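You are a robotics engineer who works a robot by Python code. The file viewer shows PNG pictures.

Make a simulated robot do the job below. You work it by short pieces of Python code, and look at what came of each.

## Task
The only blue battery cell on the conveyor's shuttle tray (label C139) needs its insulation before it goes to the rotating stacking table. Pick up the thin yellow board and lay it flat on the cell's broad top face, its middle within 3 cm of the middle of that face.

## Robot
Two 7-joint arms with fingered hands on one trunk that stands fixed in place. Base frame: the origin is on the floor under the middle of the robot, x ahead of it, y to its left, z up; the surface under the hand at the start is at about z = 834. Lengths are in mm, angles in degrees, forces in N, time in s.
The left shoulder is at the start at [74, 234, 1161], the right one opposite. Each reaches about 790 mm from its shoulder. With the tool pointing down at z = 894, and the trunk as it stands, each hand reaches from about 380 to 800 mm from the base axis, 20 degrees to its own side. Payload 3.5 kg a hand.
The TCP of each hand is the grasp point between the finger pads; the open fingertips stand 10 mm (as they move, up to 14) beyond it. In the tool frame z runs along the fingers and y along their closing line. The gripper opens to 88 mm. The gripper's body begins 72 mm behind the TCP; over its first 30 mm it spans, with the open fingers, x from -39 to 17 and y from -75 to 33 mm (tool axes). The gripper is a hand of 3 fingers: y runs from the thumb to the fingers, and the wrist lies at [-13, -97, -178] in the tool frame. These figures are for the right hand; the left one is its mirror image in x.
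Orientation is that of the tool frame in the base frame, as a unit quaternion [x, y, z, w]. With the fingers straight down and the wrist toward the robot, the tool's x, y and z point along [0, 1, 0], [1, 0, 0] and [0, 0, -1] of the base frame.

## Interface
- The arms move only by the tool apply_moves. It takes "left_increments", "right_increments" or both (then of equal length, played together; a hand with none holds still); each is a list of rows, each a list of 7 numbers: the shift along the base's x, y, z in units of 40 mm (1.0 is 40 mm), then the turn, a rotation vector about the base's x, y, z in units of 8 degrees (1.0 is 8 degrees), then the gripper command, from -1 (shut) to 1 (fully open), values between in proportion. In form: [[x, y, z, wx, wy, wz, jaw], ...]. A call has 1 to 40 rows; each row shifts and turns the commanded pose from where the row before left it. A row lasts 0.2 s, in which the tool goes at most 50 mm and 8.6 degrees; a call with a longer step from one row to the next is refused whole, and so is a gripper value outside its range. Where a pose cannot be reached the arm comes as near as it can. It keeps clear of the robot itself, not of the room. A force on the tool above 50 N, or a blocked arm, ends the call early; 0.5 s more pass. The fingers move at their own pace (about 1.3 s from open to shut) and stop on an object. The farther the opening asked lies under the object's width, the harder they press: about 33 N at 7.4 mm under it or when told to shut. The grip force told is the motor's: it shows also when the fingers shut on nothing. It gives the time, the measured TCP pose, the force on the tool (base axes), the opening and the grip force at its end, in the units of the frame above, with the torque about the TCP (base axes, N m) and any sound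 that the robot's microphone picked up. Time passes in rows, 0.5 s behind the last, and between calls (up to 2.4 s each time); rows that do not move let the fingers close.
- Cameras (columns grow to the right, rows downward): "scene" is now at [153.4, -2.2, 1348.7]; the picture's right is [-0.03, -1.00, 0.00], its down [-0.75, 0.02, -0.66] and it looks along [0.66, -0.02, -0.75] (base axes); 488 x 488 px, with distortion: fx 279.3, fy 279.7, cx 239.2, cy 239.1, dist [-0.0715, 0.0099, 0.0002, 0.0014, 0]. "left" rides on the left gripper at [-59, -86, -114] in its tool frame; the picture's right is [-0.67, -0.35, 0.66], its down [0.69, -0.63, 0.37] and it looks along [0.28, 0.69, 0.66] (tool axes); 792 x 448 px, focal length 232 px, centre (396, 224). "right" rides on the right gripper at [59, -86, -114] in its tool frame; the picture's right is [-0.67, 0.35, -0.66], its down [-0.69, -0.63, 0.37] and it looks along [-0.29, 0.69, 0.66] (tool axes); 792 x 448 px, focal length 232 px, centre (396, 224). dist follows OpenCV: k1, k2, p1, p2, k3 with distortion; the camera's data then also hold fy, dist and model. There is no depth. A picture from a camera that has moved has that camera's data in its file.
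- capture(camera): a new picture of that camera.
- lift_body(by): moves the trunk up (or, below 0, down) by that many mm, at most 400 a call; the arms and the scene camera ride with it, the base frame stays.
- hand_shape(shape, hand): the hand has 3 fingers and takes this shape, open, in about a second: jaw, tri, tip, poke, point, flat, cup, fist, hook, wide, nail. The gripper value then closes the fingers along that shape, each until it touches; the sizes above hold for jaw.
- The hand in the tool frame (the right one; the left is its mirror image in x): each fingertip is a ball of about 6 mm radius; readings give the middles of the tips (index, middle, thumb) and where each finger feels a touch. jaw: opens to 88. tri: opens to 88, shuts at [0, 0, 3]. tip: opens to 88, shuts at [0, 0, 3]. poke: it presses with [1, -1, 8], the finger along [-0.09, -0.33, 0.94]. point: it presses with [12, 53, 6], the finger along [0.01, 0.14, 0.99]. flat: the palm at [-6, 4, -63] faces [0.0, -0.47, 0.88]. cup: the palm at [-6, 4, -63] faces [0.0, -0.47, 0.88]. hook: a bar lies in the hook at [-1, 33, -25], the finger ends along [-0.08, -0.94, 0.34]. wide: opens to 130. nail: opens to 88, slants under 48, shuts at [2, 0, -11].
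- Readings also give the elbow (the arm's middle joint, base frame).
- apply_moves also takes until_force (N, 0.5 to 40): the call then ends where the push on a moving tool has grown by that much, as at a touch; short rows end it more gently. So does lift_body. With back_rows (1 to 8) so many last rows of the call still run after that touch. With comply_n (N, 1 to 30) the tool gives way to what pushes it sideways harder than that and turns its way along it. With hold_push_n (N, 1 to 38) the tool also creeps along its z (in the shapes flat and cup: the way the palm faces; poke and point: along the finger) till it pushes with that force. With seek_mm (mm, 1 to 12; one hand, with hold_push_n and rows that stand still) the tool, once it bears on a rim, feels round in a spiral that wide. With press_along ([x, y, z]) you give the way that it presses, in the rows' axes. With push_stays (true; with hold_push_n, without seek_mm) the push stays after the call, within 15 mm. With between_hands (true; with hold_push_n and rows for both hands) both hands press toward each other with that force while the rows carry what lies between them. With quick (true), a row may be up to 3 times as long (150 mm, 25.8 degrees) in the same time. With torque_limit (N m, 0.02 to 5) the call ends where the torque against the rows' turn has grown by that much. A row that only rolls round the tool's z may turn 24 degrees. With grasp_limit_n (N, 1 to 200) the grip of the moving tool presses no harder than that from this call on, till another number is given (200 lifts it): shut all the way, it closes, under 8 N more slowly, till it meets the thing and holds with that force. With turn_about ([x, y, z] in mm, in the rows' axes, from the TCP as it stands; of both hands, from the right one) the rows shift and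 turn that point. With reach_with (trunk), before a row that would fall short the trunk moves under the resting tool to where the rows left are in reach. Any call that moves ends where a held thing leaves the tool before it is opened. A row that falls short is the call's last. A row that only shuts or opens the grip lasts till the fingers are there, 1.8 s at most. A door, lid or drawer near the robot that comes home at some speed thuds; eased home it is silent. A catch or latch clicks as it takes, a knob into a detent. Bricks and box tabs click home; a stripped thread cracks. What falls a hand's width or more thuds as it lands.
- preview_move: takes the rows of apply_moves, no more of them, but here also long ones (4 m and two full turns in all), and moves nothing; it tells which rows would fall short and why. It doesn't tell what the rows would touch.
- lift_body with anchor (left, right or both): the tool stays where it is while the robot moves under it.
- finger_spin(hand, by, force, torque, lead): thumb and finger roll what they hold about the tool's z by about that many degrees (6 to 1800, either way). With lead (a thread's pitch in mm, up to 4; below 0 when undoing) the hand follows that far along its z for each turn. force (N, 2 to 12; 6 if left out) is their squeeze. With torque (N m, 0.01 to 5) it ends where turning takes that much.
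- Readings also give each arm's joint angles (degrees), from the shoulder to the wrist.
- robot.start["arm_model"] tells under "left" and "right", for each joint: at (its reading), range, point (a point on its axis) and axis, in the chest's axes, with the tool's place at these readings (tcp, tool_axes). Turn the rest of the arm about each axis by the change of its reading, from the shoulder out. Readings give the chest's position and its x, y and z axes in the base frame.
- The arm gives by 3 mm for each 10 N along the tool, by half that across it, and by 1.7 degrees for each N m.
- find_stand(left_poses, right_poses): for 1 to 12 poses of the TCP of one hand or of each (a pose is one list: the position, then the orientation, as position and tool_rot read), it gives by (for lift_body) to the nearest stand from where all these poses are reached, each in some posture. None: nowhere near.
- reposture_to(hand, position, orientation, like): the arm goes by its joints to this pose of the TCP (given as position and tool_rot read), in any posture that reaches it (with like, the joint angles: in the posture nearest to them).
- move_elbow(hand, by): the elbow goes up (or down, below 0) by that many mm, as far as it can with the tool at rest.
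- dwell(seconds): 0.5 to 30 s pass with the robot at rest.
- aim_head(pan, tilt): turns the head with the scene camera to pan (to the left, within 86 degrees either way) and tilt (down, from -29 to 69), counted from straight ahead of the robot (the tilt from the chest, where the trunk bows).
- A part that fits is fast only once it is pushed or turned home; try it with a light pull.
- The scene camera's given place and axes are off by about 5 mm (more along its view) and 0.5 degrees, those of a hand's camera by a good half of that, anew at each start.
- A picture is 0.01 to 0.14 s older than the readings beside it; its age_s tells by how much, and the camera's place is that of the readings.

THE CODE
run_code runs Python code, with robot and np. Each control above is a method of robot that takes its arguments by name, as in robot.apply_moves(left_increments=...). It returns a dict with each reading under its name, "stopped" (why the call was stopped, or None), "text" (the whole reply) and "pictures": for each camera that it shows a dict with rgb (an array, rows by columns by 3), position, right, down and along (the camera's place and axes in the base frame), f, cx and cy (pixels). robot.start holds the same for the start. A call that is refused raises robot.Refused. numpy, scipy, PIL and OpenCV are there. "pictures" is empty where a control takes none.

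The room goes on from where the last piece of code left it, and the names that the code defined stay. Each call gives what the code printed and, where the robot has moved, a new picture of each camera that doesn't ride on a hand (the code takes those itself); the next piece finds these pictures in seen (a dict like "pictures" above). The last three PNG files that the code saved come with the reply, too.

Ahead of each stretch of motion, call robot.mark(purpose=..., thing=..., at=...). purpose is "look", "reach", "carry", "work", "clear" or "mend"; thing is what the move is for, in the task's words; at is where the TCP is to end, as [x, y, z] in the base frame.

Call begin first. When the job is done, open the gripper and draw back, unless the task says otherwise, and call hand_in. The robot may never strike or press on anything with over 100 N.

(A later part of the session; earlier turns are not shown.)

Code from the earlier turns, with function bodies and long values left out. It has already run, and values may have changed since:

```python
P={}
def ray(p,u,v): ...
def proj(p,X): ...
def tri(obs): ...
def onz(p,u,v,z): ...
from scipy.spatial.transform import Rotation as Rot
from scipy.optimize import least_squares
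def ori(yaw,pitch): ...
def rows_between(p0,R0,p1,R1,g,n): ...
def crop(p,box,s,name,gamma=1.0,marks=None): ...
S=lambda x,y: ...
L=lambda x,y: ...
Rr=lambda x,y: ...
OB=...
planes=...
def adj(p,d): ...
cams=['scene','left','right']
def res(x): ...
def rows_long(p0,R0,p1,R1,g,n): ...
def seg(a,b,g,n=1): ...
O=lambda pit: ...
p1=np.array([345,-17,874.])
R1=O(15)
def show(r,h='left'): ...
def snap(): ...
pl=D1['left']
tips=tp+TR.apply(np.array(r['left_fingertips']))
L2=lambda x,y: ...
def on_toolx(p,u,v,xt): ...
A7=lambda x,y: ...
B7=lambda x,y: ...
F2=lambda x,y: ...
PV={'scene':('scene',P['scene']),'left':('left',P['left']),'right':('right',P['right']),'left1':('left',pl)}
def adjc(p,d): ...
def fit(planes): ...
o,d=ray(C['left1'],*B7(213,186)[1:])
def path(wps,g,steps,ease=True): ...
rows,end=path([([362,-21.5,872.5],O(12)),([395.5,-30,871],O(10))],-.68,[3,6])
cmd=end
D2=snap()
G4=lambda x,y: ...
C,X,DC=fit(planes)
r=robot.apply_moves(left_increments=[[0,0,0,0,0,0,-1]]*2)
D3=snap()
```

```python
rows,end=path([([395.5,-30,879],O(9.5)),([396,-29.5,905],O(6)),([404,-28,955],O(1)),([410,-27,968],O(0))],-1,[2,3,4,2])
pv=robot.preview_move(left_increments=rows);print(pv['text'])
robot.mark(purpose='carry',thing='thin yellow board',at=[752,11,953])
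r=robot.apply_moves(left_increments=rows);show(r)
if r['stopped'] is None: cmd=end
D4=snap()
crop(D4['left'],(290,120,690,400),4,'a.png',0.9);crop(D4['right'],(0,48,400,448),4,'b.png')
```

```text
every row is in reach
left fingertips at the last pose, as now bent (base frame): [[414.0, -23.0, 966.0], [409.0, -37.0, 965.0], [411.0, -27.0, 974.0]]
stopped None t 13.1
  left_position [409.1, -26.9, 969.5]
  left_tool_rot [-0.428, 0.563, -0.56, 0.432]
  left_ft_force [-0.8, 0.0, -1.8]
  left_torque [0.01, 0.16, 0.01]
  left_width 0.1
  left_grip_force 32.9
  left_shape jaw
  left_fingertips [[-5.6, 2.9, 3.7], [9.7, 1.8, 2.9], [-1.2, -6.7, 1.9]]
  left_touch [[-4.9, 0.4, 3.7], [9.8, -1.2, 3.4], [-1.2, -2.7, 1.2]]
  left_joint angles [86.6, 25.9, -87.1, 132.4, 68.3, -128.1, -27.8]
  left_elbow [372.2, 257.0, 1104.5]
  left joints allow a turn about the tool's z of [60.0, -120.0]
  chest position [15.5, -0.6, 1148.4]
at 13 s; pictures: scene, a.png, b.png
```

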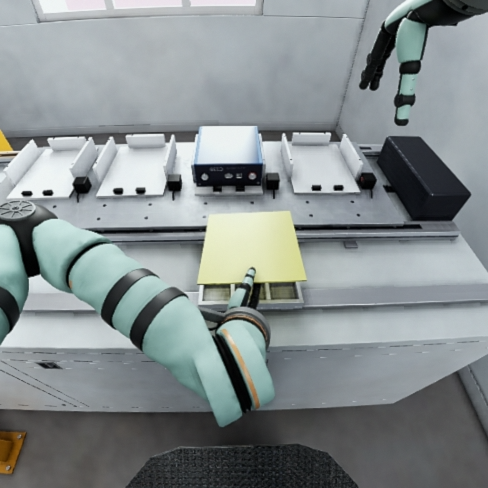

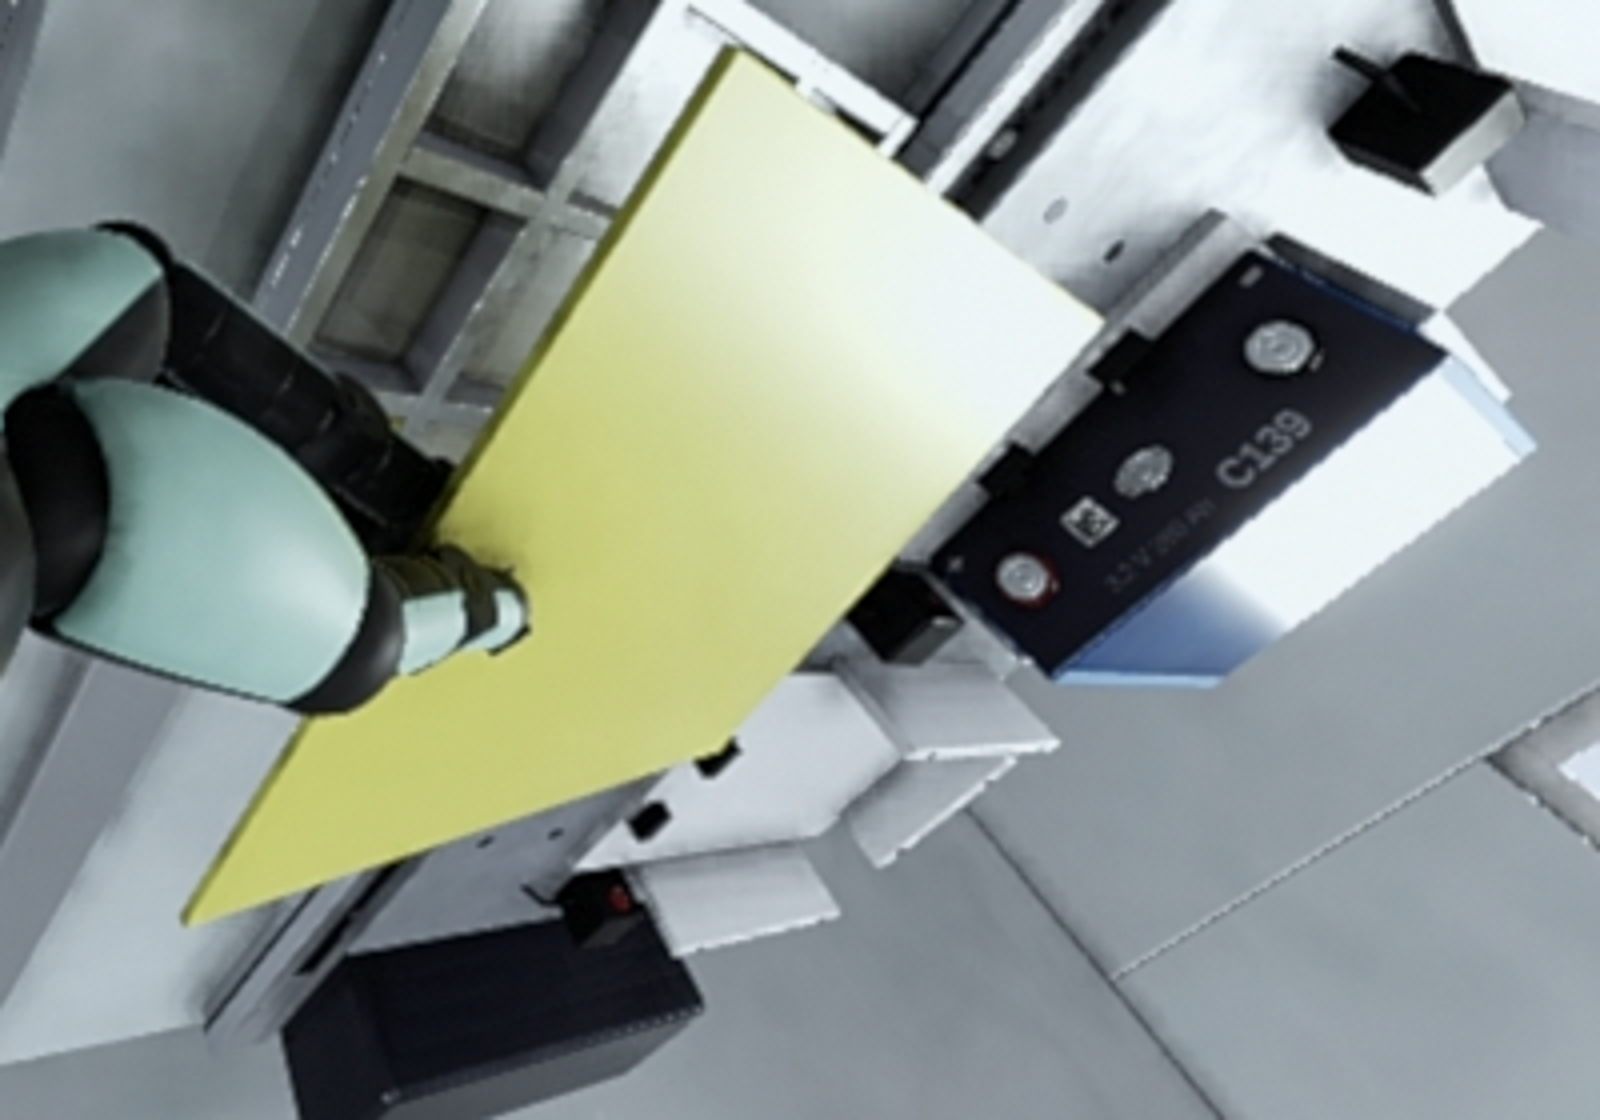

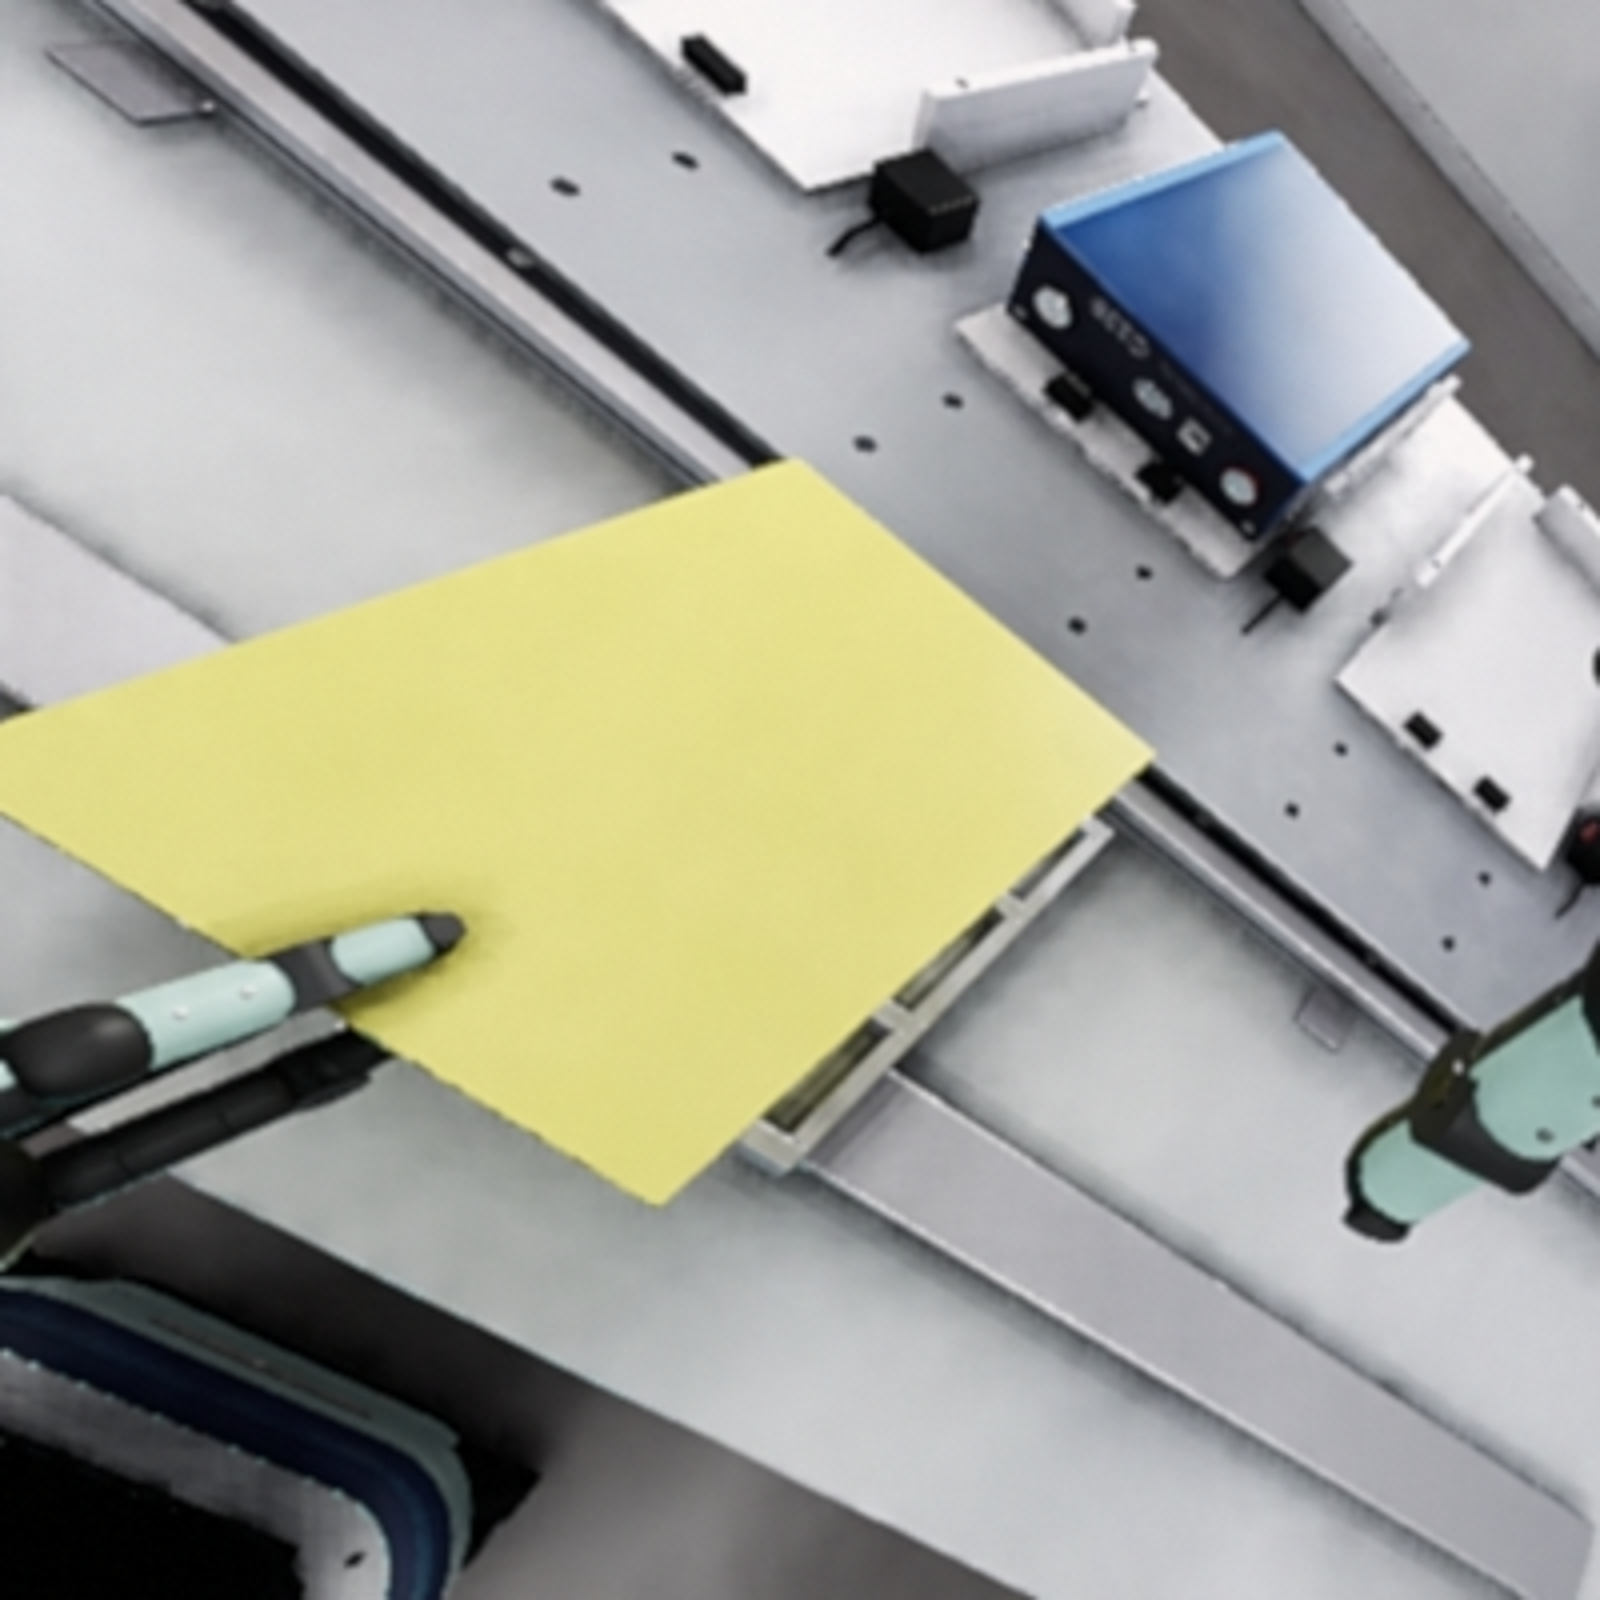

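```python
H4=lambda x,y:('left4',290+x/4-.5,120+y/4-.5)
PV['left4']=('left',D4['left'])
for k,xy in {'c_NL':(1447,356),'c_FL':(1537,446),'c_NR':(1049,682),'c_FR':(1219,688),'t_L':(1279,348),'t_R':(1022,578),'hn2':(1055,210),'hf2':(1114,251),'hn5':(486,841),'hf5':(556,833)}.items(): OB[k].append(H4(*xy))
def fit(planes):
    keys=list(OB);vs=list(PV);nv=len(vs);n0=18+6*nv
    X0=np.array([tri([(PV[c][1],u,v) for c,u,v in OB[k]])[0] for k in keys])
    def views(x): return {v:adj(adjc(p,x[6*cams.index(c):6*cams.index(c)+6]),x[18+6*i:24+6*i]) for i,(v,(c,p)) in enumerate(PV.items())}
    def res(x):
        V=views(x);Xd=dict(zip(keys,x[n0:].reshape(-1,3)));rr=[]
        for i,c in enumerate(cams):
            s=1 if c=='scene' else .6
            rr+=list(x[6*i:6*i+3]/(3.5*s))+list(x[6*i+3:6*i+6]/(.35*s))
        rr+=list((x[18:n0].reshape(-1,6)/[.9,.9,.9,.1,.1,.1]).ravel())
        for v in vs:
            ob=[(k,u,w) for k in keys for c,u,w in OB[k] if c==v]
            e=proj(V[v],[Xd[k] for k,_,_ in ob])-np.array([o[1:] for o in ob])
            rr+=list((e/np.array([[.25 if k[0]=='h' else .5] for k,_,_ in ob])).ravel())
        for ks in planes.values():
            z=np.array([Xd[k][2] for k in ks]);rr+=list((z-z.mean())/.3)
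        rr.append((Xd['tab1'][2]-835)/2)
        return np.array(rr)
    sol=least_squares(res,np.r_[np.zeros(n0),X0.ravel()],loss='soft_l1')
    print(sol.cost,sol.x[:n0].reshape(-1,6).round(2))
    return views(sol.x),dict(zip(keys,sol.x[n0:].reshape(-1,3))),dict(zip(cams,sol.x[:18].reshape(3,6)))
C,X,DC=fit(planes)
for k in X:
    if k[0] in 'bct': print(k,X[k].round(1))
# board corners from the yellow mask
def ycorners(p,guess,rad=3):
    im=p['rgb'].astype(np.float32)
    return guess
BW,BL=173,200
BM=np.array([[0,BW/2,0],[0,-BW/2,0],[BL,BW/2,0],[BL,-BW/2,0]],float) # NL NR FL FR
def fitboard(obs,x0):
    def res(x):
        W=x[:3]+Rot.from_euler('xyz',x[3:],degrees=True).apply(BM)
        return np.concatenate([proj(p,W[i])[0]-[u,v] for p,i,u,v in obs])
    s=least_squares(res,x0);x=s.x
    W=x[:3]+Rot.from_euler('xyz',x[3:],degrees=True).apply(BM)
    print('near-edge middle',x[:3].round(1),'roll,pitch,yaw',x[3:].round(1),'rms',np.sqrt((s.fun**2).mean()).round(2));print(W.round(1));return x,W
pr=adjc(D4['right'],DC['right']);pL=C['left4']
ob=[(pL,i,*H4(*xy)[1:]) for i,xy in enumerate([(738,52),(188,925),(1104,320),(733,737)])]+[(pr,i,x/4-.5,48+y/4-.5) for i,(x,y) in ((1,(660,1208)),(2,(797,457)),(3,(1157,753)))]
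xb,W=fitboard(ob,[390,-27,975,0,15,0])
```

```text
35.6562395416608 [[-5.38 -1.2   2.14  0.25  0.14 -0.08]
 [-0.11  2.26 -2.21 -0.15 -0.04 -0.12]
 [ 0.1   1.07  0.41 -0.17 -0.06  0.04]
 [ 0.14  0.19 -0.04 -0.01 -0.02 -0.  ]
 [ 0.11  0.02 -0.16  0.02 -0.    0.01]
 [-0.05 -0.16 -0.1   0.    0.03 -0.02]
 [-0.31 -0.33  0.53 -0.12 -0.07  0.06]
 [-0.51  0.13 -0.22  0.09  0.03 -0.03]
 [ 0.66  0.12  0.42 -0.02  0.03  0.  ]]
b_FL [576.9  56.6 854. ]
b_FR [ 576.  -116.1  856.6]
b_NL [378.   55.8 874.5]
b_NR [ 377.5 -115.4  875.2]
c_FL [958.1  98.4 952.6]
c_FR [958.6 -74.3 952.7]
c_NL [756.5  97.  952.5]
c_NR [757.9 -74.1 952.5]
t_L [751.8  73.9 918.1]
t_R [751.5 -48.5 918.5]
tab1 [577.6 329.2 832.2]
tab2 [578.  298.8 832.1]
tab3 [ 577.7 -269.8  832.1]
tab4 [ 576.8 -298.8  832.2]
near-edge middle [394.1 -25.9 977.8] roll,pitch,yaw [-3.6 10.4 -1.8] rms 1.36
[[ 395.8   60.4  972.5]
 [ 392.3 -112.2  983.1]
 [ 592.4   54.2  936.4]
 [ 588.9 -118.4  947. ]]
at 13 s; pictures: none, as the robot has not moved
```

```python
YAW=-13.5
def smooth(wps,n,g,w=None):
    from scipy.interpolate import PchipInterpolator
    from scipy.spatial.transform import Slerp
    ps=np.array([cmd[0]]+[q for q,_ in wps],float);Rs=Rot.concatenate([cmd[1]]+[Q for _,Q in wps])
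    s=np.r_[0,np.cumsum(np.linalg.norm(np.diff(ps,axis=0),axis=1))]
    if w is None:
        w=np.minimum(1,np.minimum(np.arange(1,n+1),np.arange(n,0,-1))/4.)
    t=np.r_[0,np.cumsum(w)];t=np.clip(t/t[-1]*s[-1],0,s[-1])
    pp=PchipInterpolator(s,ps)(t);RR=Slerp(s,Rs)(t)
    gs=np.broadcast_to(g,(n,))
    rows=[list((pp[i+1]-pp[i])/40)+list((RR[i+1]*RR[i].inv()).as_rotvec(degrees=True)/8)+[float(gs[i])] for i in range(n)]
    return rows,[ps[-1],Rs[-1]]
rows,end=smooth([([465,-21,997],O(-4.5)),([560,-9,1012],O(-8)),([690,7,1006],O(-8.5)),([741,11,984],O(-8.5))],20,-1)
pv=robot.preview_move(left_increments=rows);print(pv['text'])
if pv['text'].startswith('every row'):
    robot.mark(purpose='carry',thing='thin yellow board',at=[743,11,954])
    r=robot.apply_moves(left_increments=rows);show(r)
    if r['stopped'] is None: cmd=end
    D5=snap()
    crop(D5['left'],(290,80,690,400),4,'a.png',0.9);crop(D5['right'],(170,30,410,230),7,'b.png');crop(D5['scene'],(160,90,300,220),9,'c.png')
```

```text
every row is in reach
left fingertips at the last pose, as now bent (base frame): [[746.0, 15.0, 983.0], [741.0, 0.0, 983.0], [741.0, 12.0, 991.0]]
stopped None t 17.5
  left_position [740.4, 10.5, 984.0]
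  left_tool_rot [0.403, -0.513, 0.595, -0.47]
  left_ft_force [-0.1, -0.2, -2.4]
  left_torque [-0.03, 0.18, 0.02]
  left_width 0.1
  left_grip_force 32.9
  left_shape jaw
  left_fingertips [[-5.6, 2.9, 3.7], [7.7, 3.4, 2.9], [-1.2, -6.7, 1.9]]
  left_touch [[-5.7, 1.7, 3.8], [7.8, -1.5, 3.8], [-0.3, -2.8, 1.8]]
  left_joint angles [91.1, 28.1, -87.3, 67.3, 40.3, -49.2, -85.0]
  left_elbow [375.0, 259.2, 1132.9]
  left joints allow a turn about the tool's z of [90.0, -130.0]
  chest position [18.4, -1.2, 1147.8]
at 18 s; pictures: scene, a.png, b.png, c.png
```

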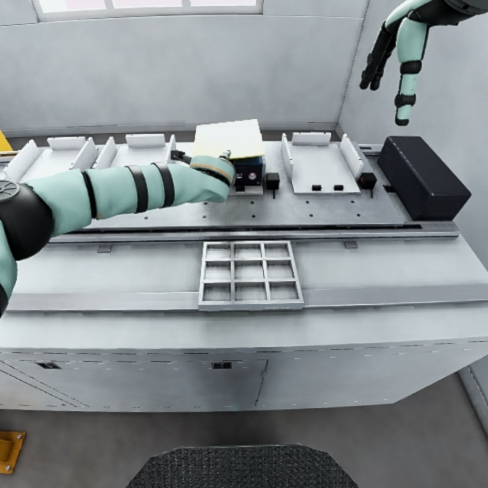

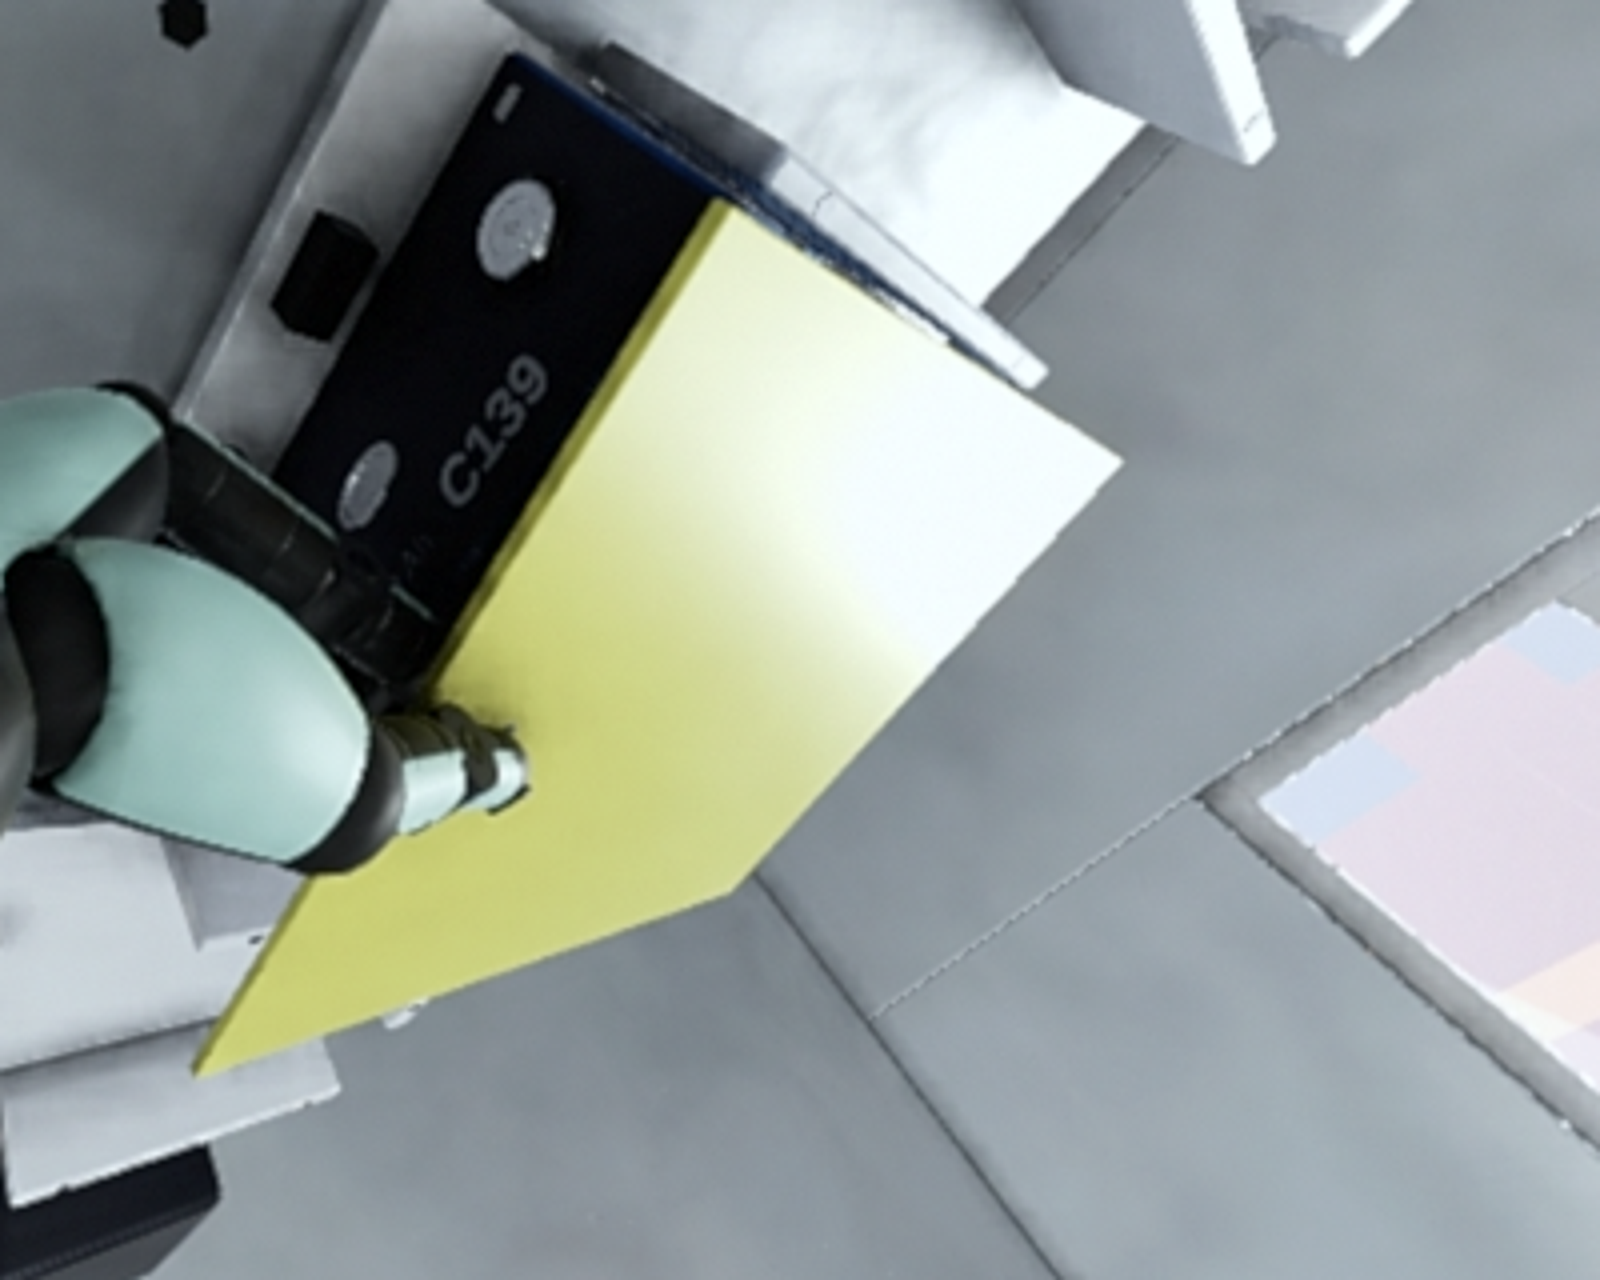

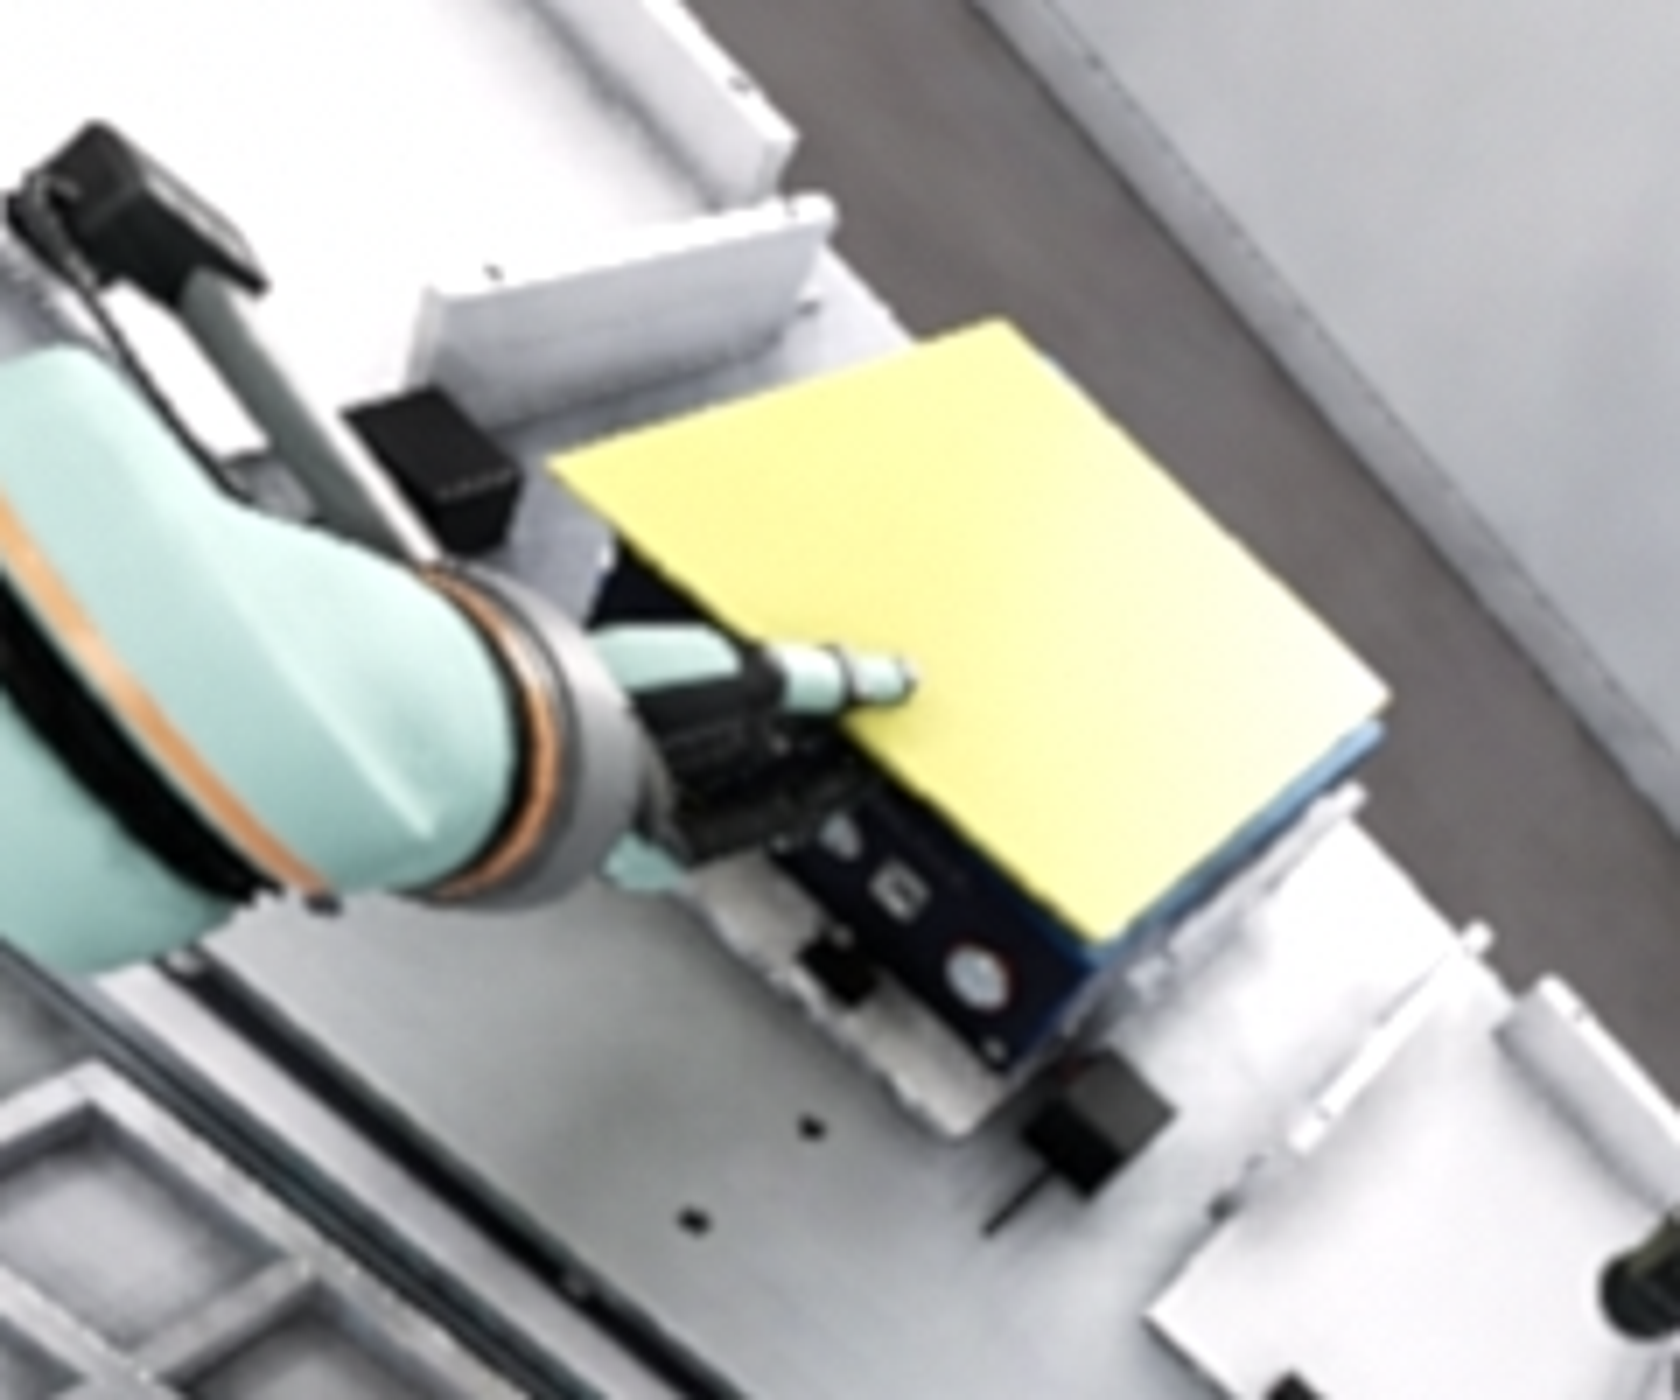

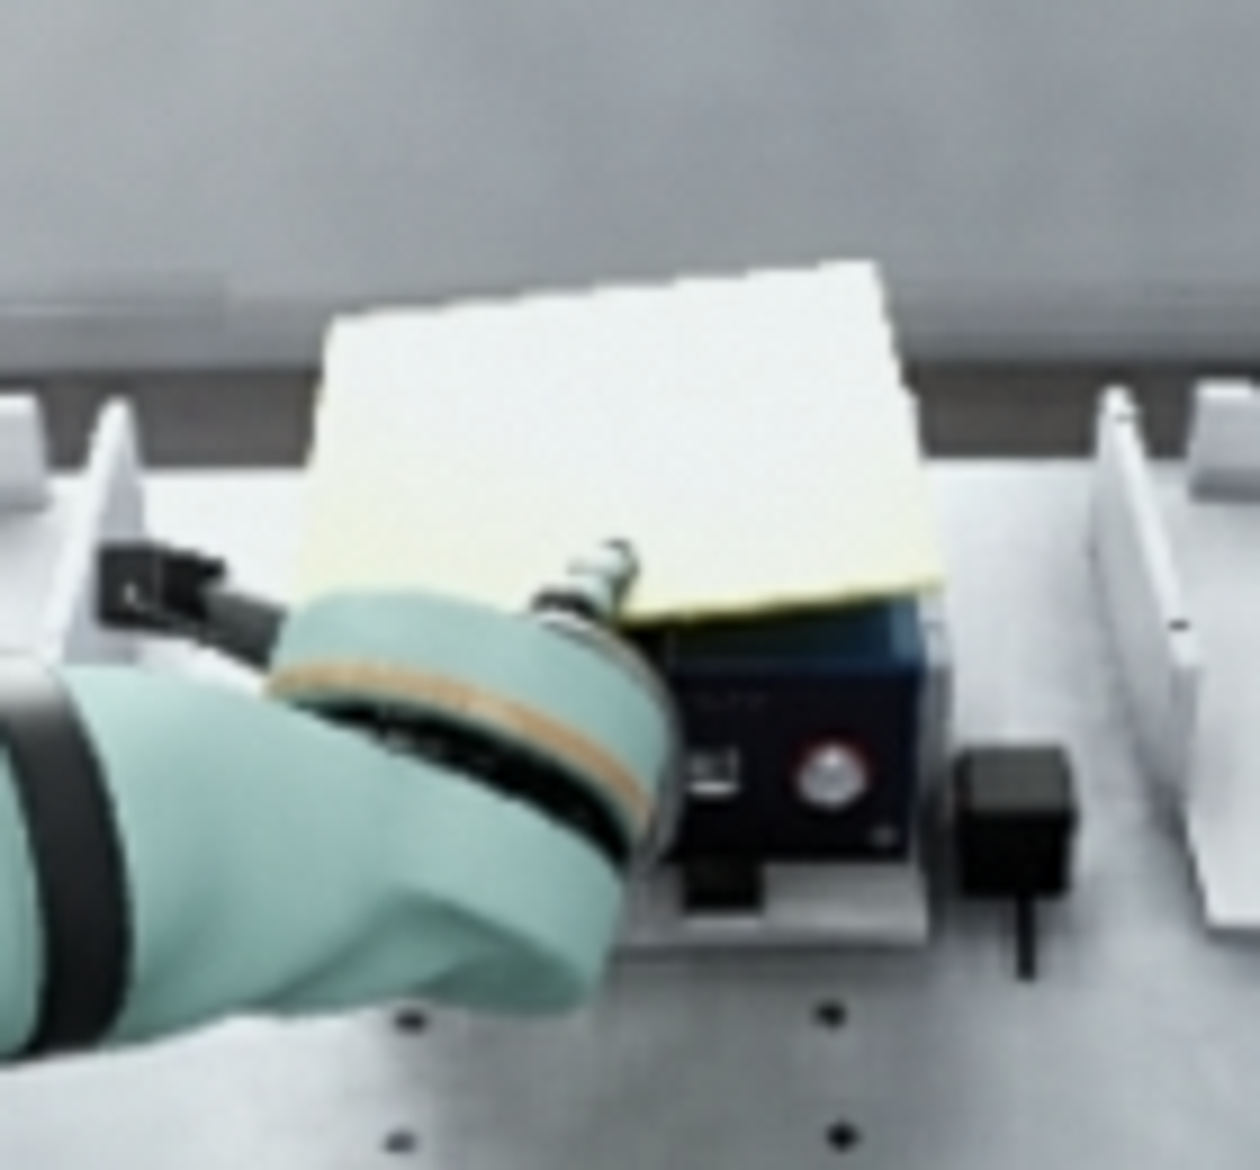

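```python
J4=lambda x,y:(290+x/4-.5,80+y/4-.5)
K7=lambda x,y:(170+x/7-.5,30+y/7-.5)
S9=lambda x,y:(160+x/9-.5,90+y/9-.5)
PV['left5']=('left',D5['left']);PV['right5']=('right',D5['right']);PV['scene5']=('scene',D5['scene'])
OB['t_L'].append(('left5',*J4(515,230)))
OB['t_R']+= [('right5',*K7(976,976)),('scene5',*S9(831,773))]
OB['hn3']+= [('right5',*K7(694,1221)),('scene5',*S9(842,1136))]
OB['hf3']+= [('right5',*K7(812,1128)),('scene5',*S9(830,1014))]
OB['hf2']+= [('scene5',*S9(410,1021))];OB['hn2']+= [('scene5',*S9(400,1142))]
OB['c_FR'].append(('right5',*K7(1386,730)))
OB['q_NL']=[('left5',*J4(731,206)),('right5',*K7(545,461))]
OB['q_NR']=[('left5',*J4(198,1079)),('right5',*K7(1099,945)),('scene5',*S9(943,580))]
OB['q_FL']=[('left5',*J4(1124,461)),('right5',*K7(1001,317)),('scene5',*S9(329,319))]
OB['q_FR']=[('left5',*J4(733,891)),('right5',*K7(1393,695)),('scene5',*S9(876,259))]
C,X,DC=fit(planes)
for k in X:
    if k[0] in 'qc' or k[:2]=='t_': print(k,X[k].round(1))
Wq=np.array([X[k] for k in('q_NL','q_NR','q_FL','q_FR')])
Rb,_=Rot.align_vectors(Wq-Wq.mean(0),BM-BM.mean(0));print(Rb.as_euler('xyz',degrees=True),Wq.mean(0),np.linalg.norm(Wq[0]-Wq[1]),np.linalg.norm(Wq[0]-Wq[2]),np.linalg.norm(Wq[1]-Wq[3]))
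```

```text
38.66137412522921 [[-5.64 -1.11  2.21  0.26  0.16 -0.07]
 [-0.03  2.22 -2.13 -0.15 -0.04 -0.1 ]
 [ 0.04  0.56  0.38 -0.22 -0.11  0.02]
 [ 0.13  0.14 -0.08 -0.02 -0.01 -0.01]
 [ 0.11 -0.02 -0.18  0.   -0.    0.01]
 [ 0.04 -0.41 -0.05 -0.01  0.   -0.03]
 [-0.32 -0.35  0.52 -0.12 -0.06  0.06]
 [-0.55  0.11 -0.24  0.09  0.03 -0.03]
 [ 0.63  0.09  0.37 -0.03  0.03  0.  ]
 [ 0.03  0.05  0.07  0.03 -0.02 -0.01]
 [-0.05  0.3  -0.02  0.02  0.04  0.01]
 [ 0.01  0.05  0.03  0.01 -0.01  0.  ]]
c_FL [957.9  98.2 952.6]
c_FR [958.9 -74.4 952.6]
c_NL [756.5  96.9 952.5]
c_NR [757.9 -74.2 952.4]
t_L [751.2  73.7 918.1]
t_R [751.7 -48.7 918.3]
q_NL [720.3  97.  981.7]
q_NR [724.6 -73.1 997.6]
q_FL [920.4 101.7 973.7]
q_FR [926.4 -70.1 988.5]
[-5.13097924  2.44077146  1.26718887] [822.91007218  13.85686515 985.39906545] 170.95525434822076 200.337790563235 202.05860225926196
at 18 s; pictures: none, as the robot has not moved
```

```python
Rp=Rot.from_rotvec([4.6,-1.0,-1.2],degrees=True)*cmd[1]
rows,end=path([([741.5,10.5,966],Rp),([741.5,10.5,955],Rp),([741.5,10.5,949.5],Rp)],-1,[4,3,3])
pv=robot.preview_move(left_increments=rows);print(pv['text'])
robot.mark(purpose='carry',thing='thin yellow board',at=[741.5,10.5,950])
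r=robot.apply_moves(left_increments=rows,until_force=4);show(r)
if r['stopped'] is None: cmd=end
else: cmd=[np.array(r['left_position']),Rot.from_quat(r['left_tool_rot'])]
D6=snap()
crop(D6['left'],(290,80,690,400),4,'a.png',0.8);crop(D6['right'],(170,30,410,230),7,'b.png');crop(D6['scene'],(160,90,300,220),9,'c.png')
```

```text
every row is in reach
left fingertips at the last pose, as now bent (base frame): [[746.0, 14.0, 948.0], [742.0, 2.0, 947.0], [742.0, 11.0, 957.0]]
stopped None t 19.8
  left_position [741.7, 10.8, 950.1]
  left_tool_rot [0.374, -0.537, 0.582, -0.483]
  left_ft_force [1.2, -0.3, -2.0]
  left_torque [-0.03, 0.1, 0.0]
  left_width 0.1
  left_grip_force 33.0
  left_shape jaw
  left_fingertips [[-5.6, 2.9, 3.7], [9.9, 3.1, 3.0], [0.2, -6.4, 3.1]]
  left_touch [[-5.0, 1.1, 4.5], [9.9, -0.4, 3.2], [-0.5, -2.4, 1.3]]
  left_joint angles [88.8, 25.3, -89.5, 63.5, 36.1, -47.9, -86.1]
  left_elbow [372.7, 249.0, 1115.9]
  left joints allow a turn about the tool's z of [70.0, -110.0]
  chest position [18.3, -1.2, 1147.8]
at 20 s; pictures: scene, a.png, b.png, c.png
```

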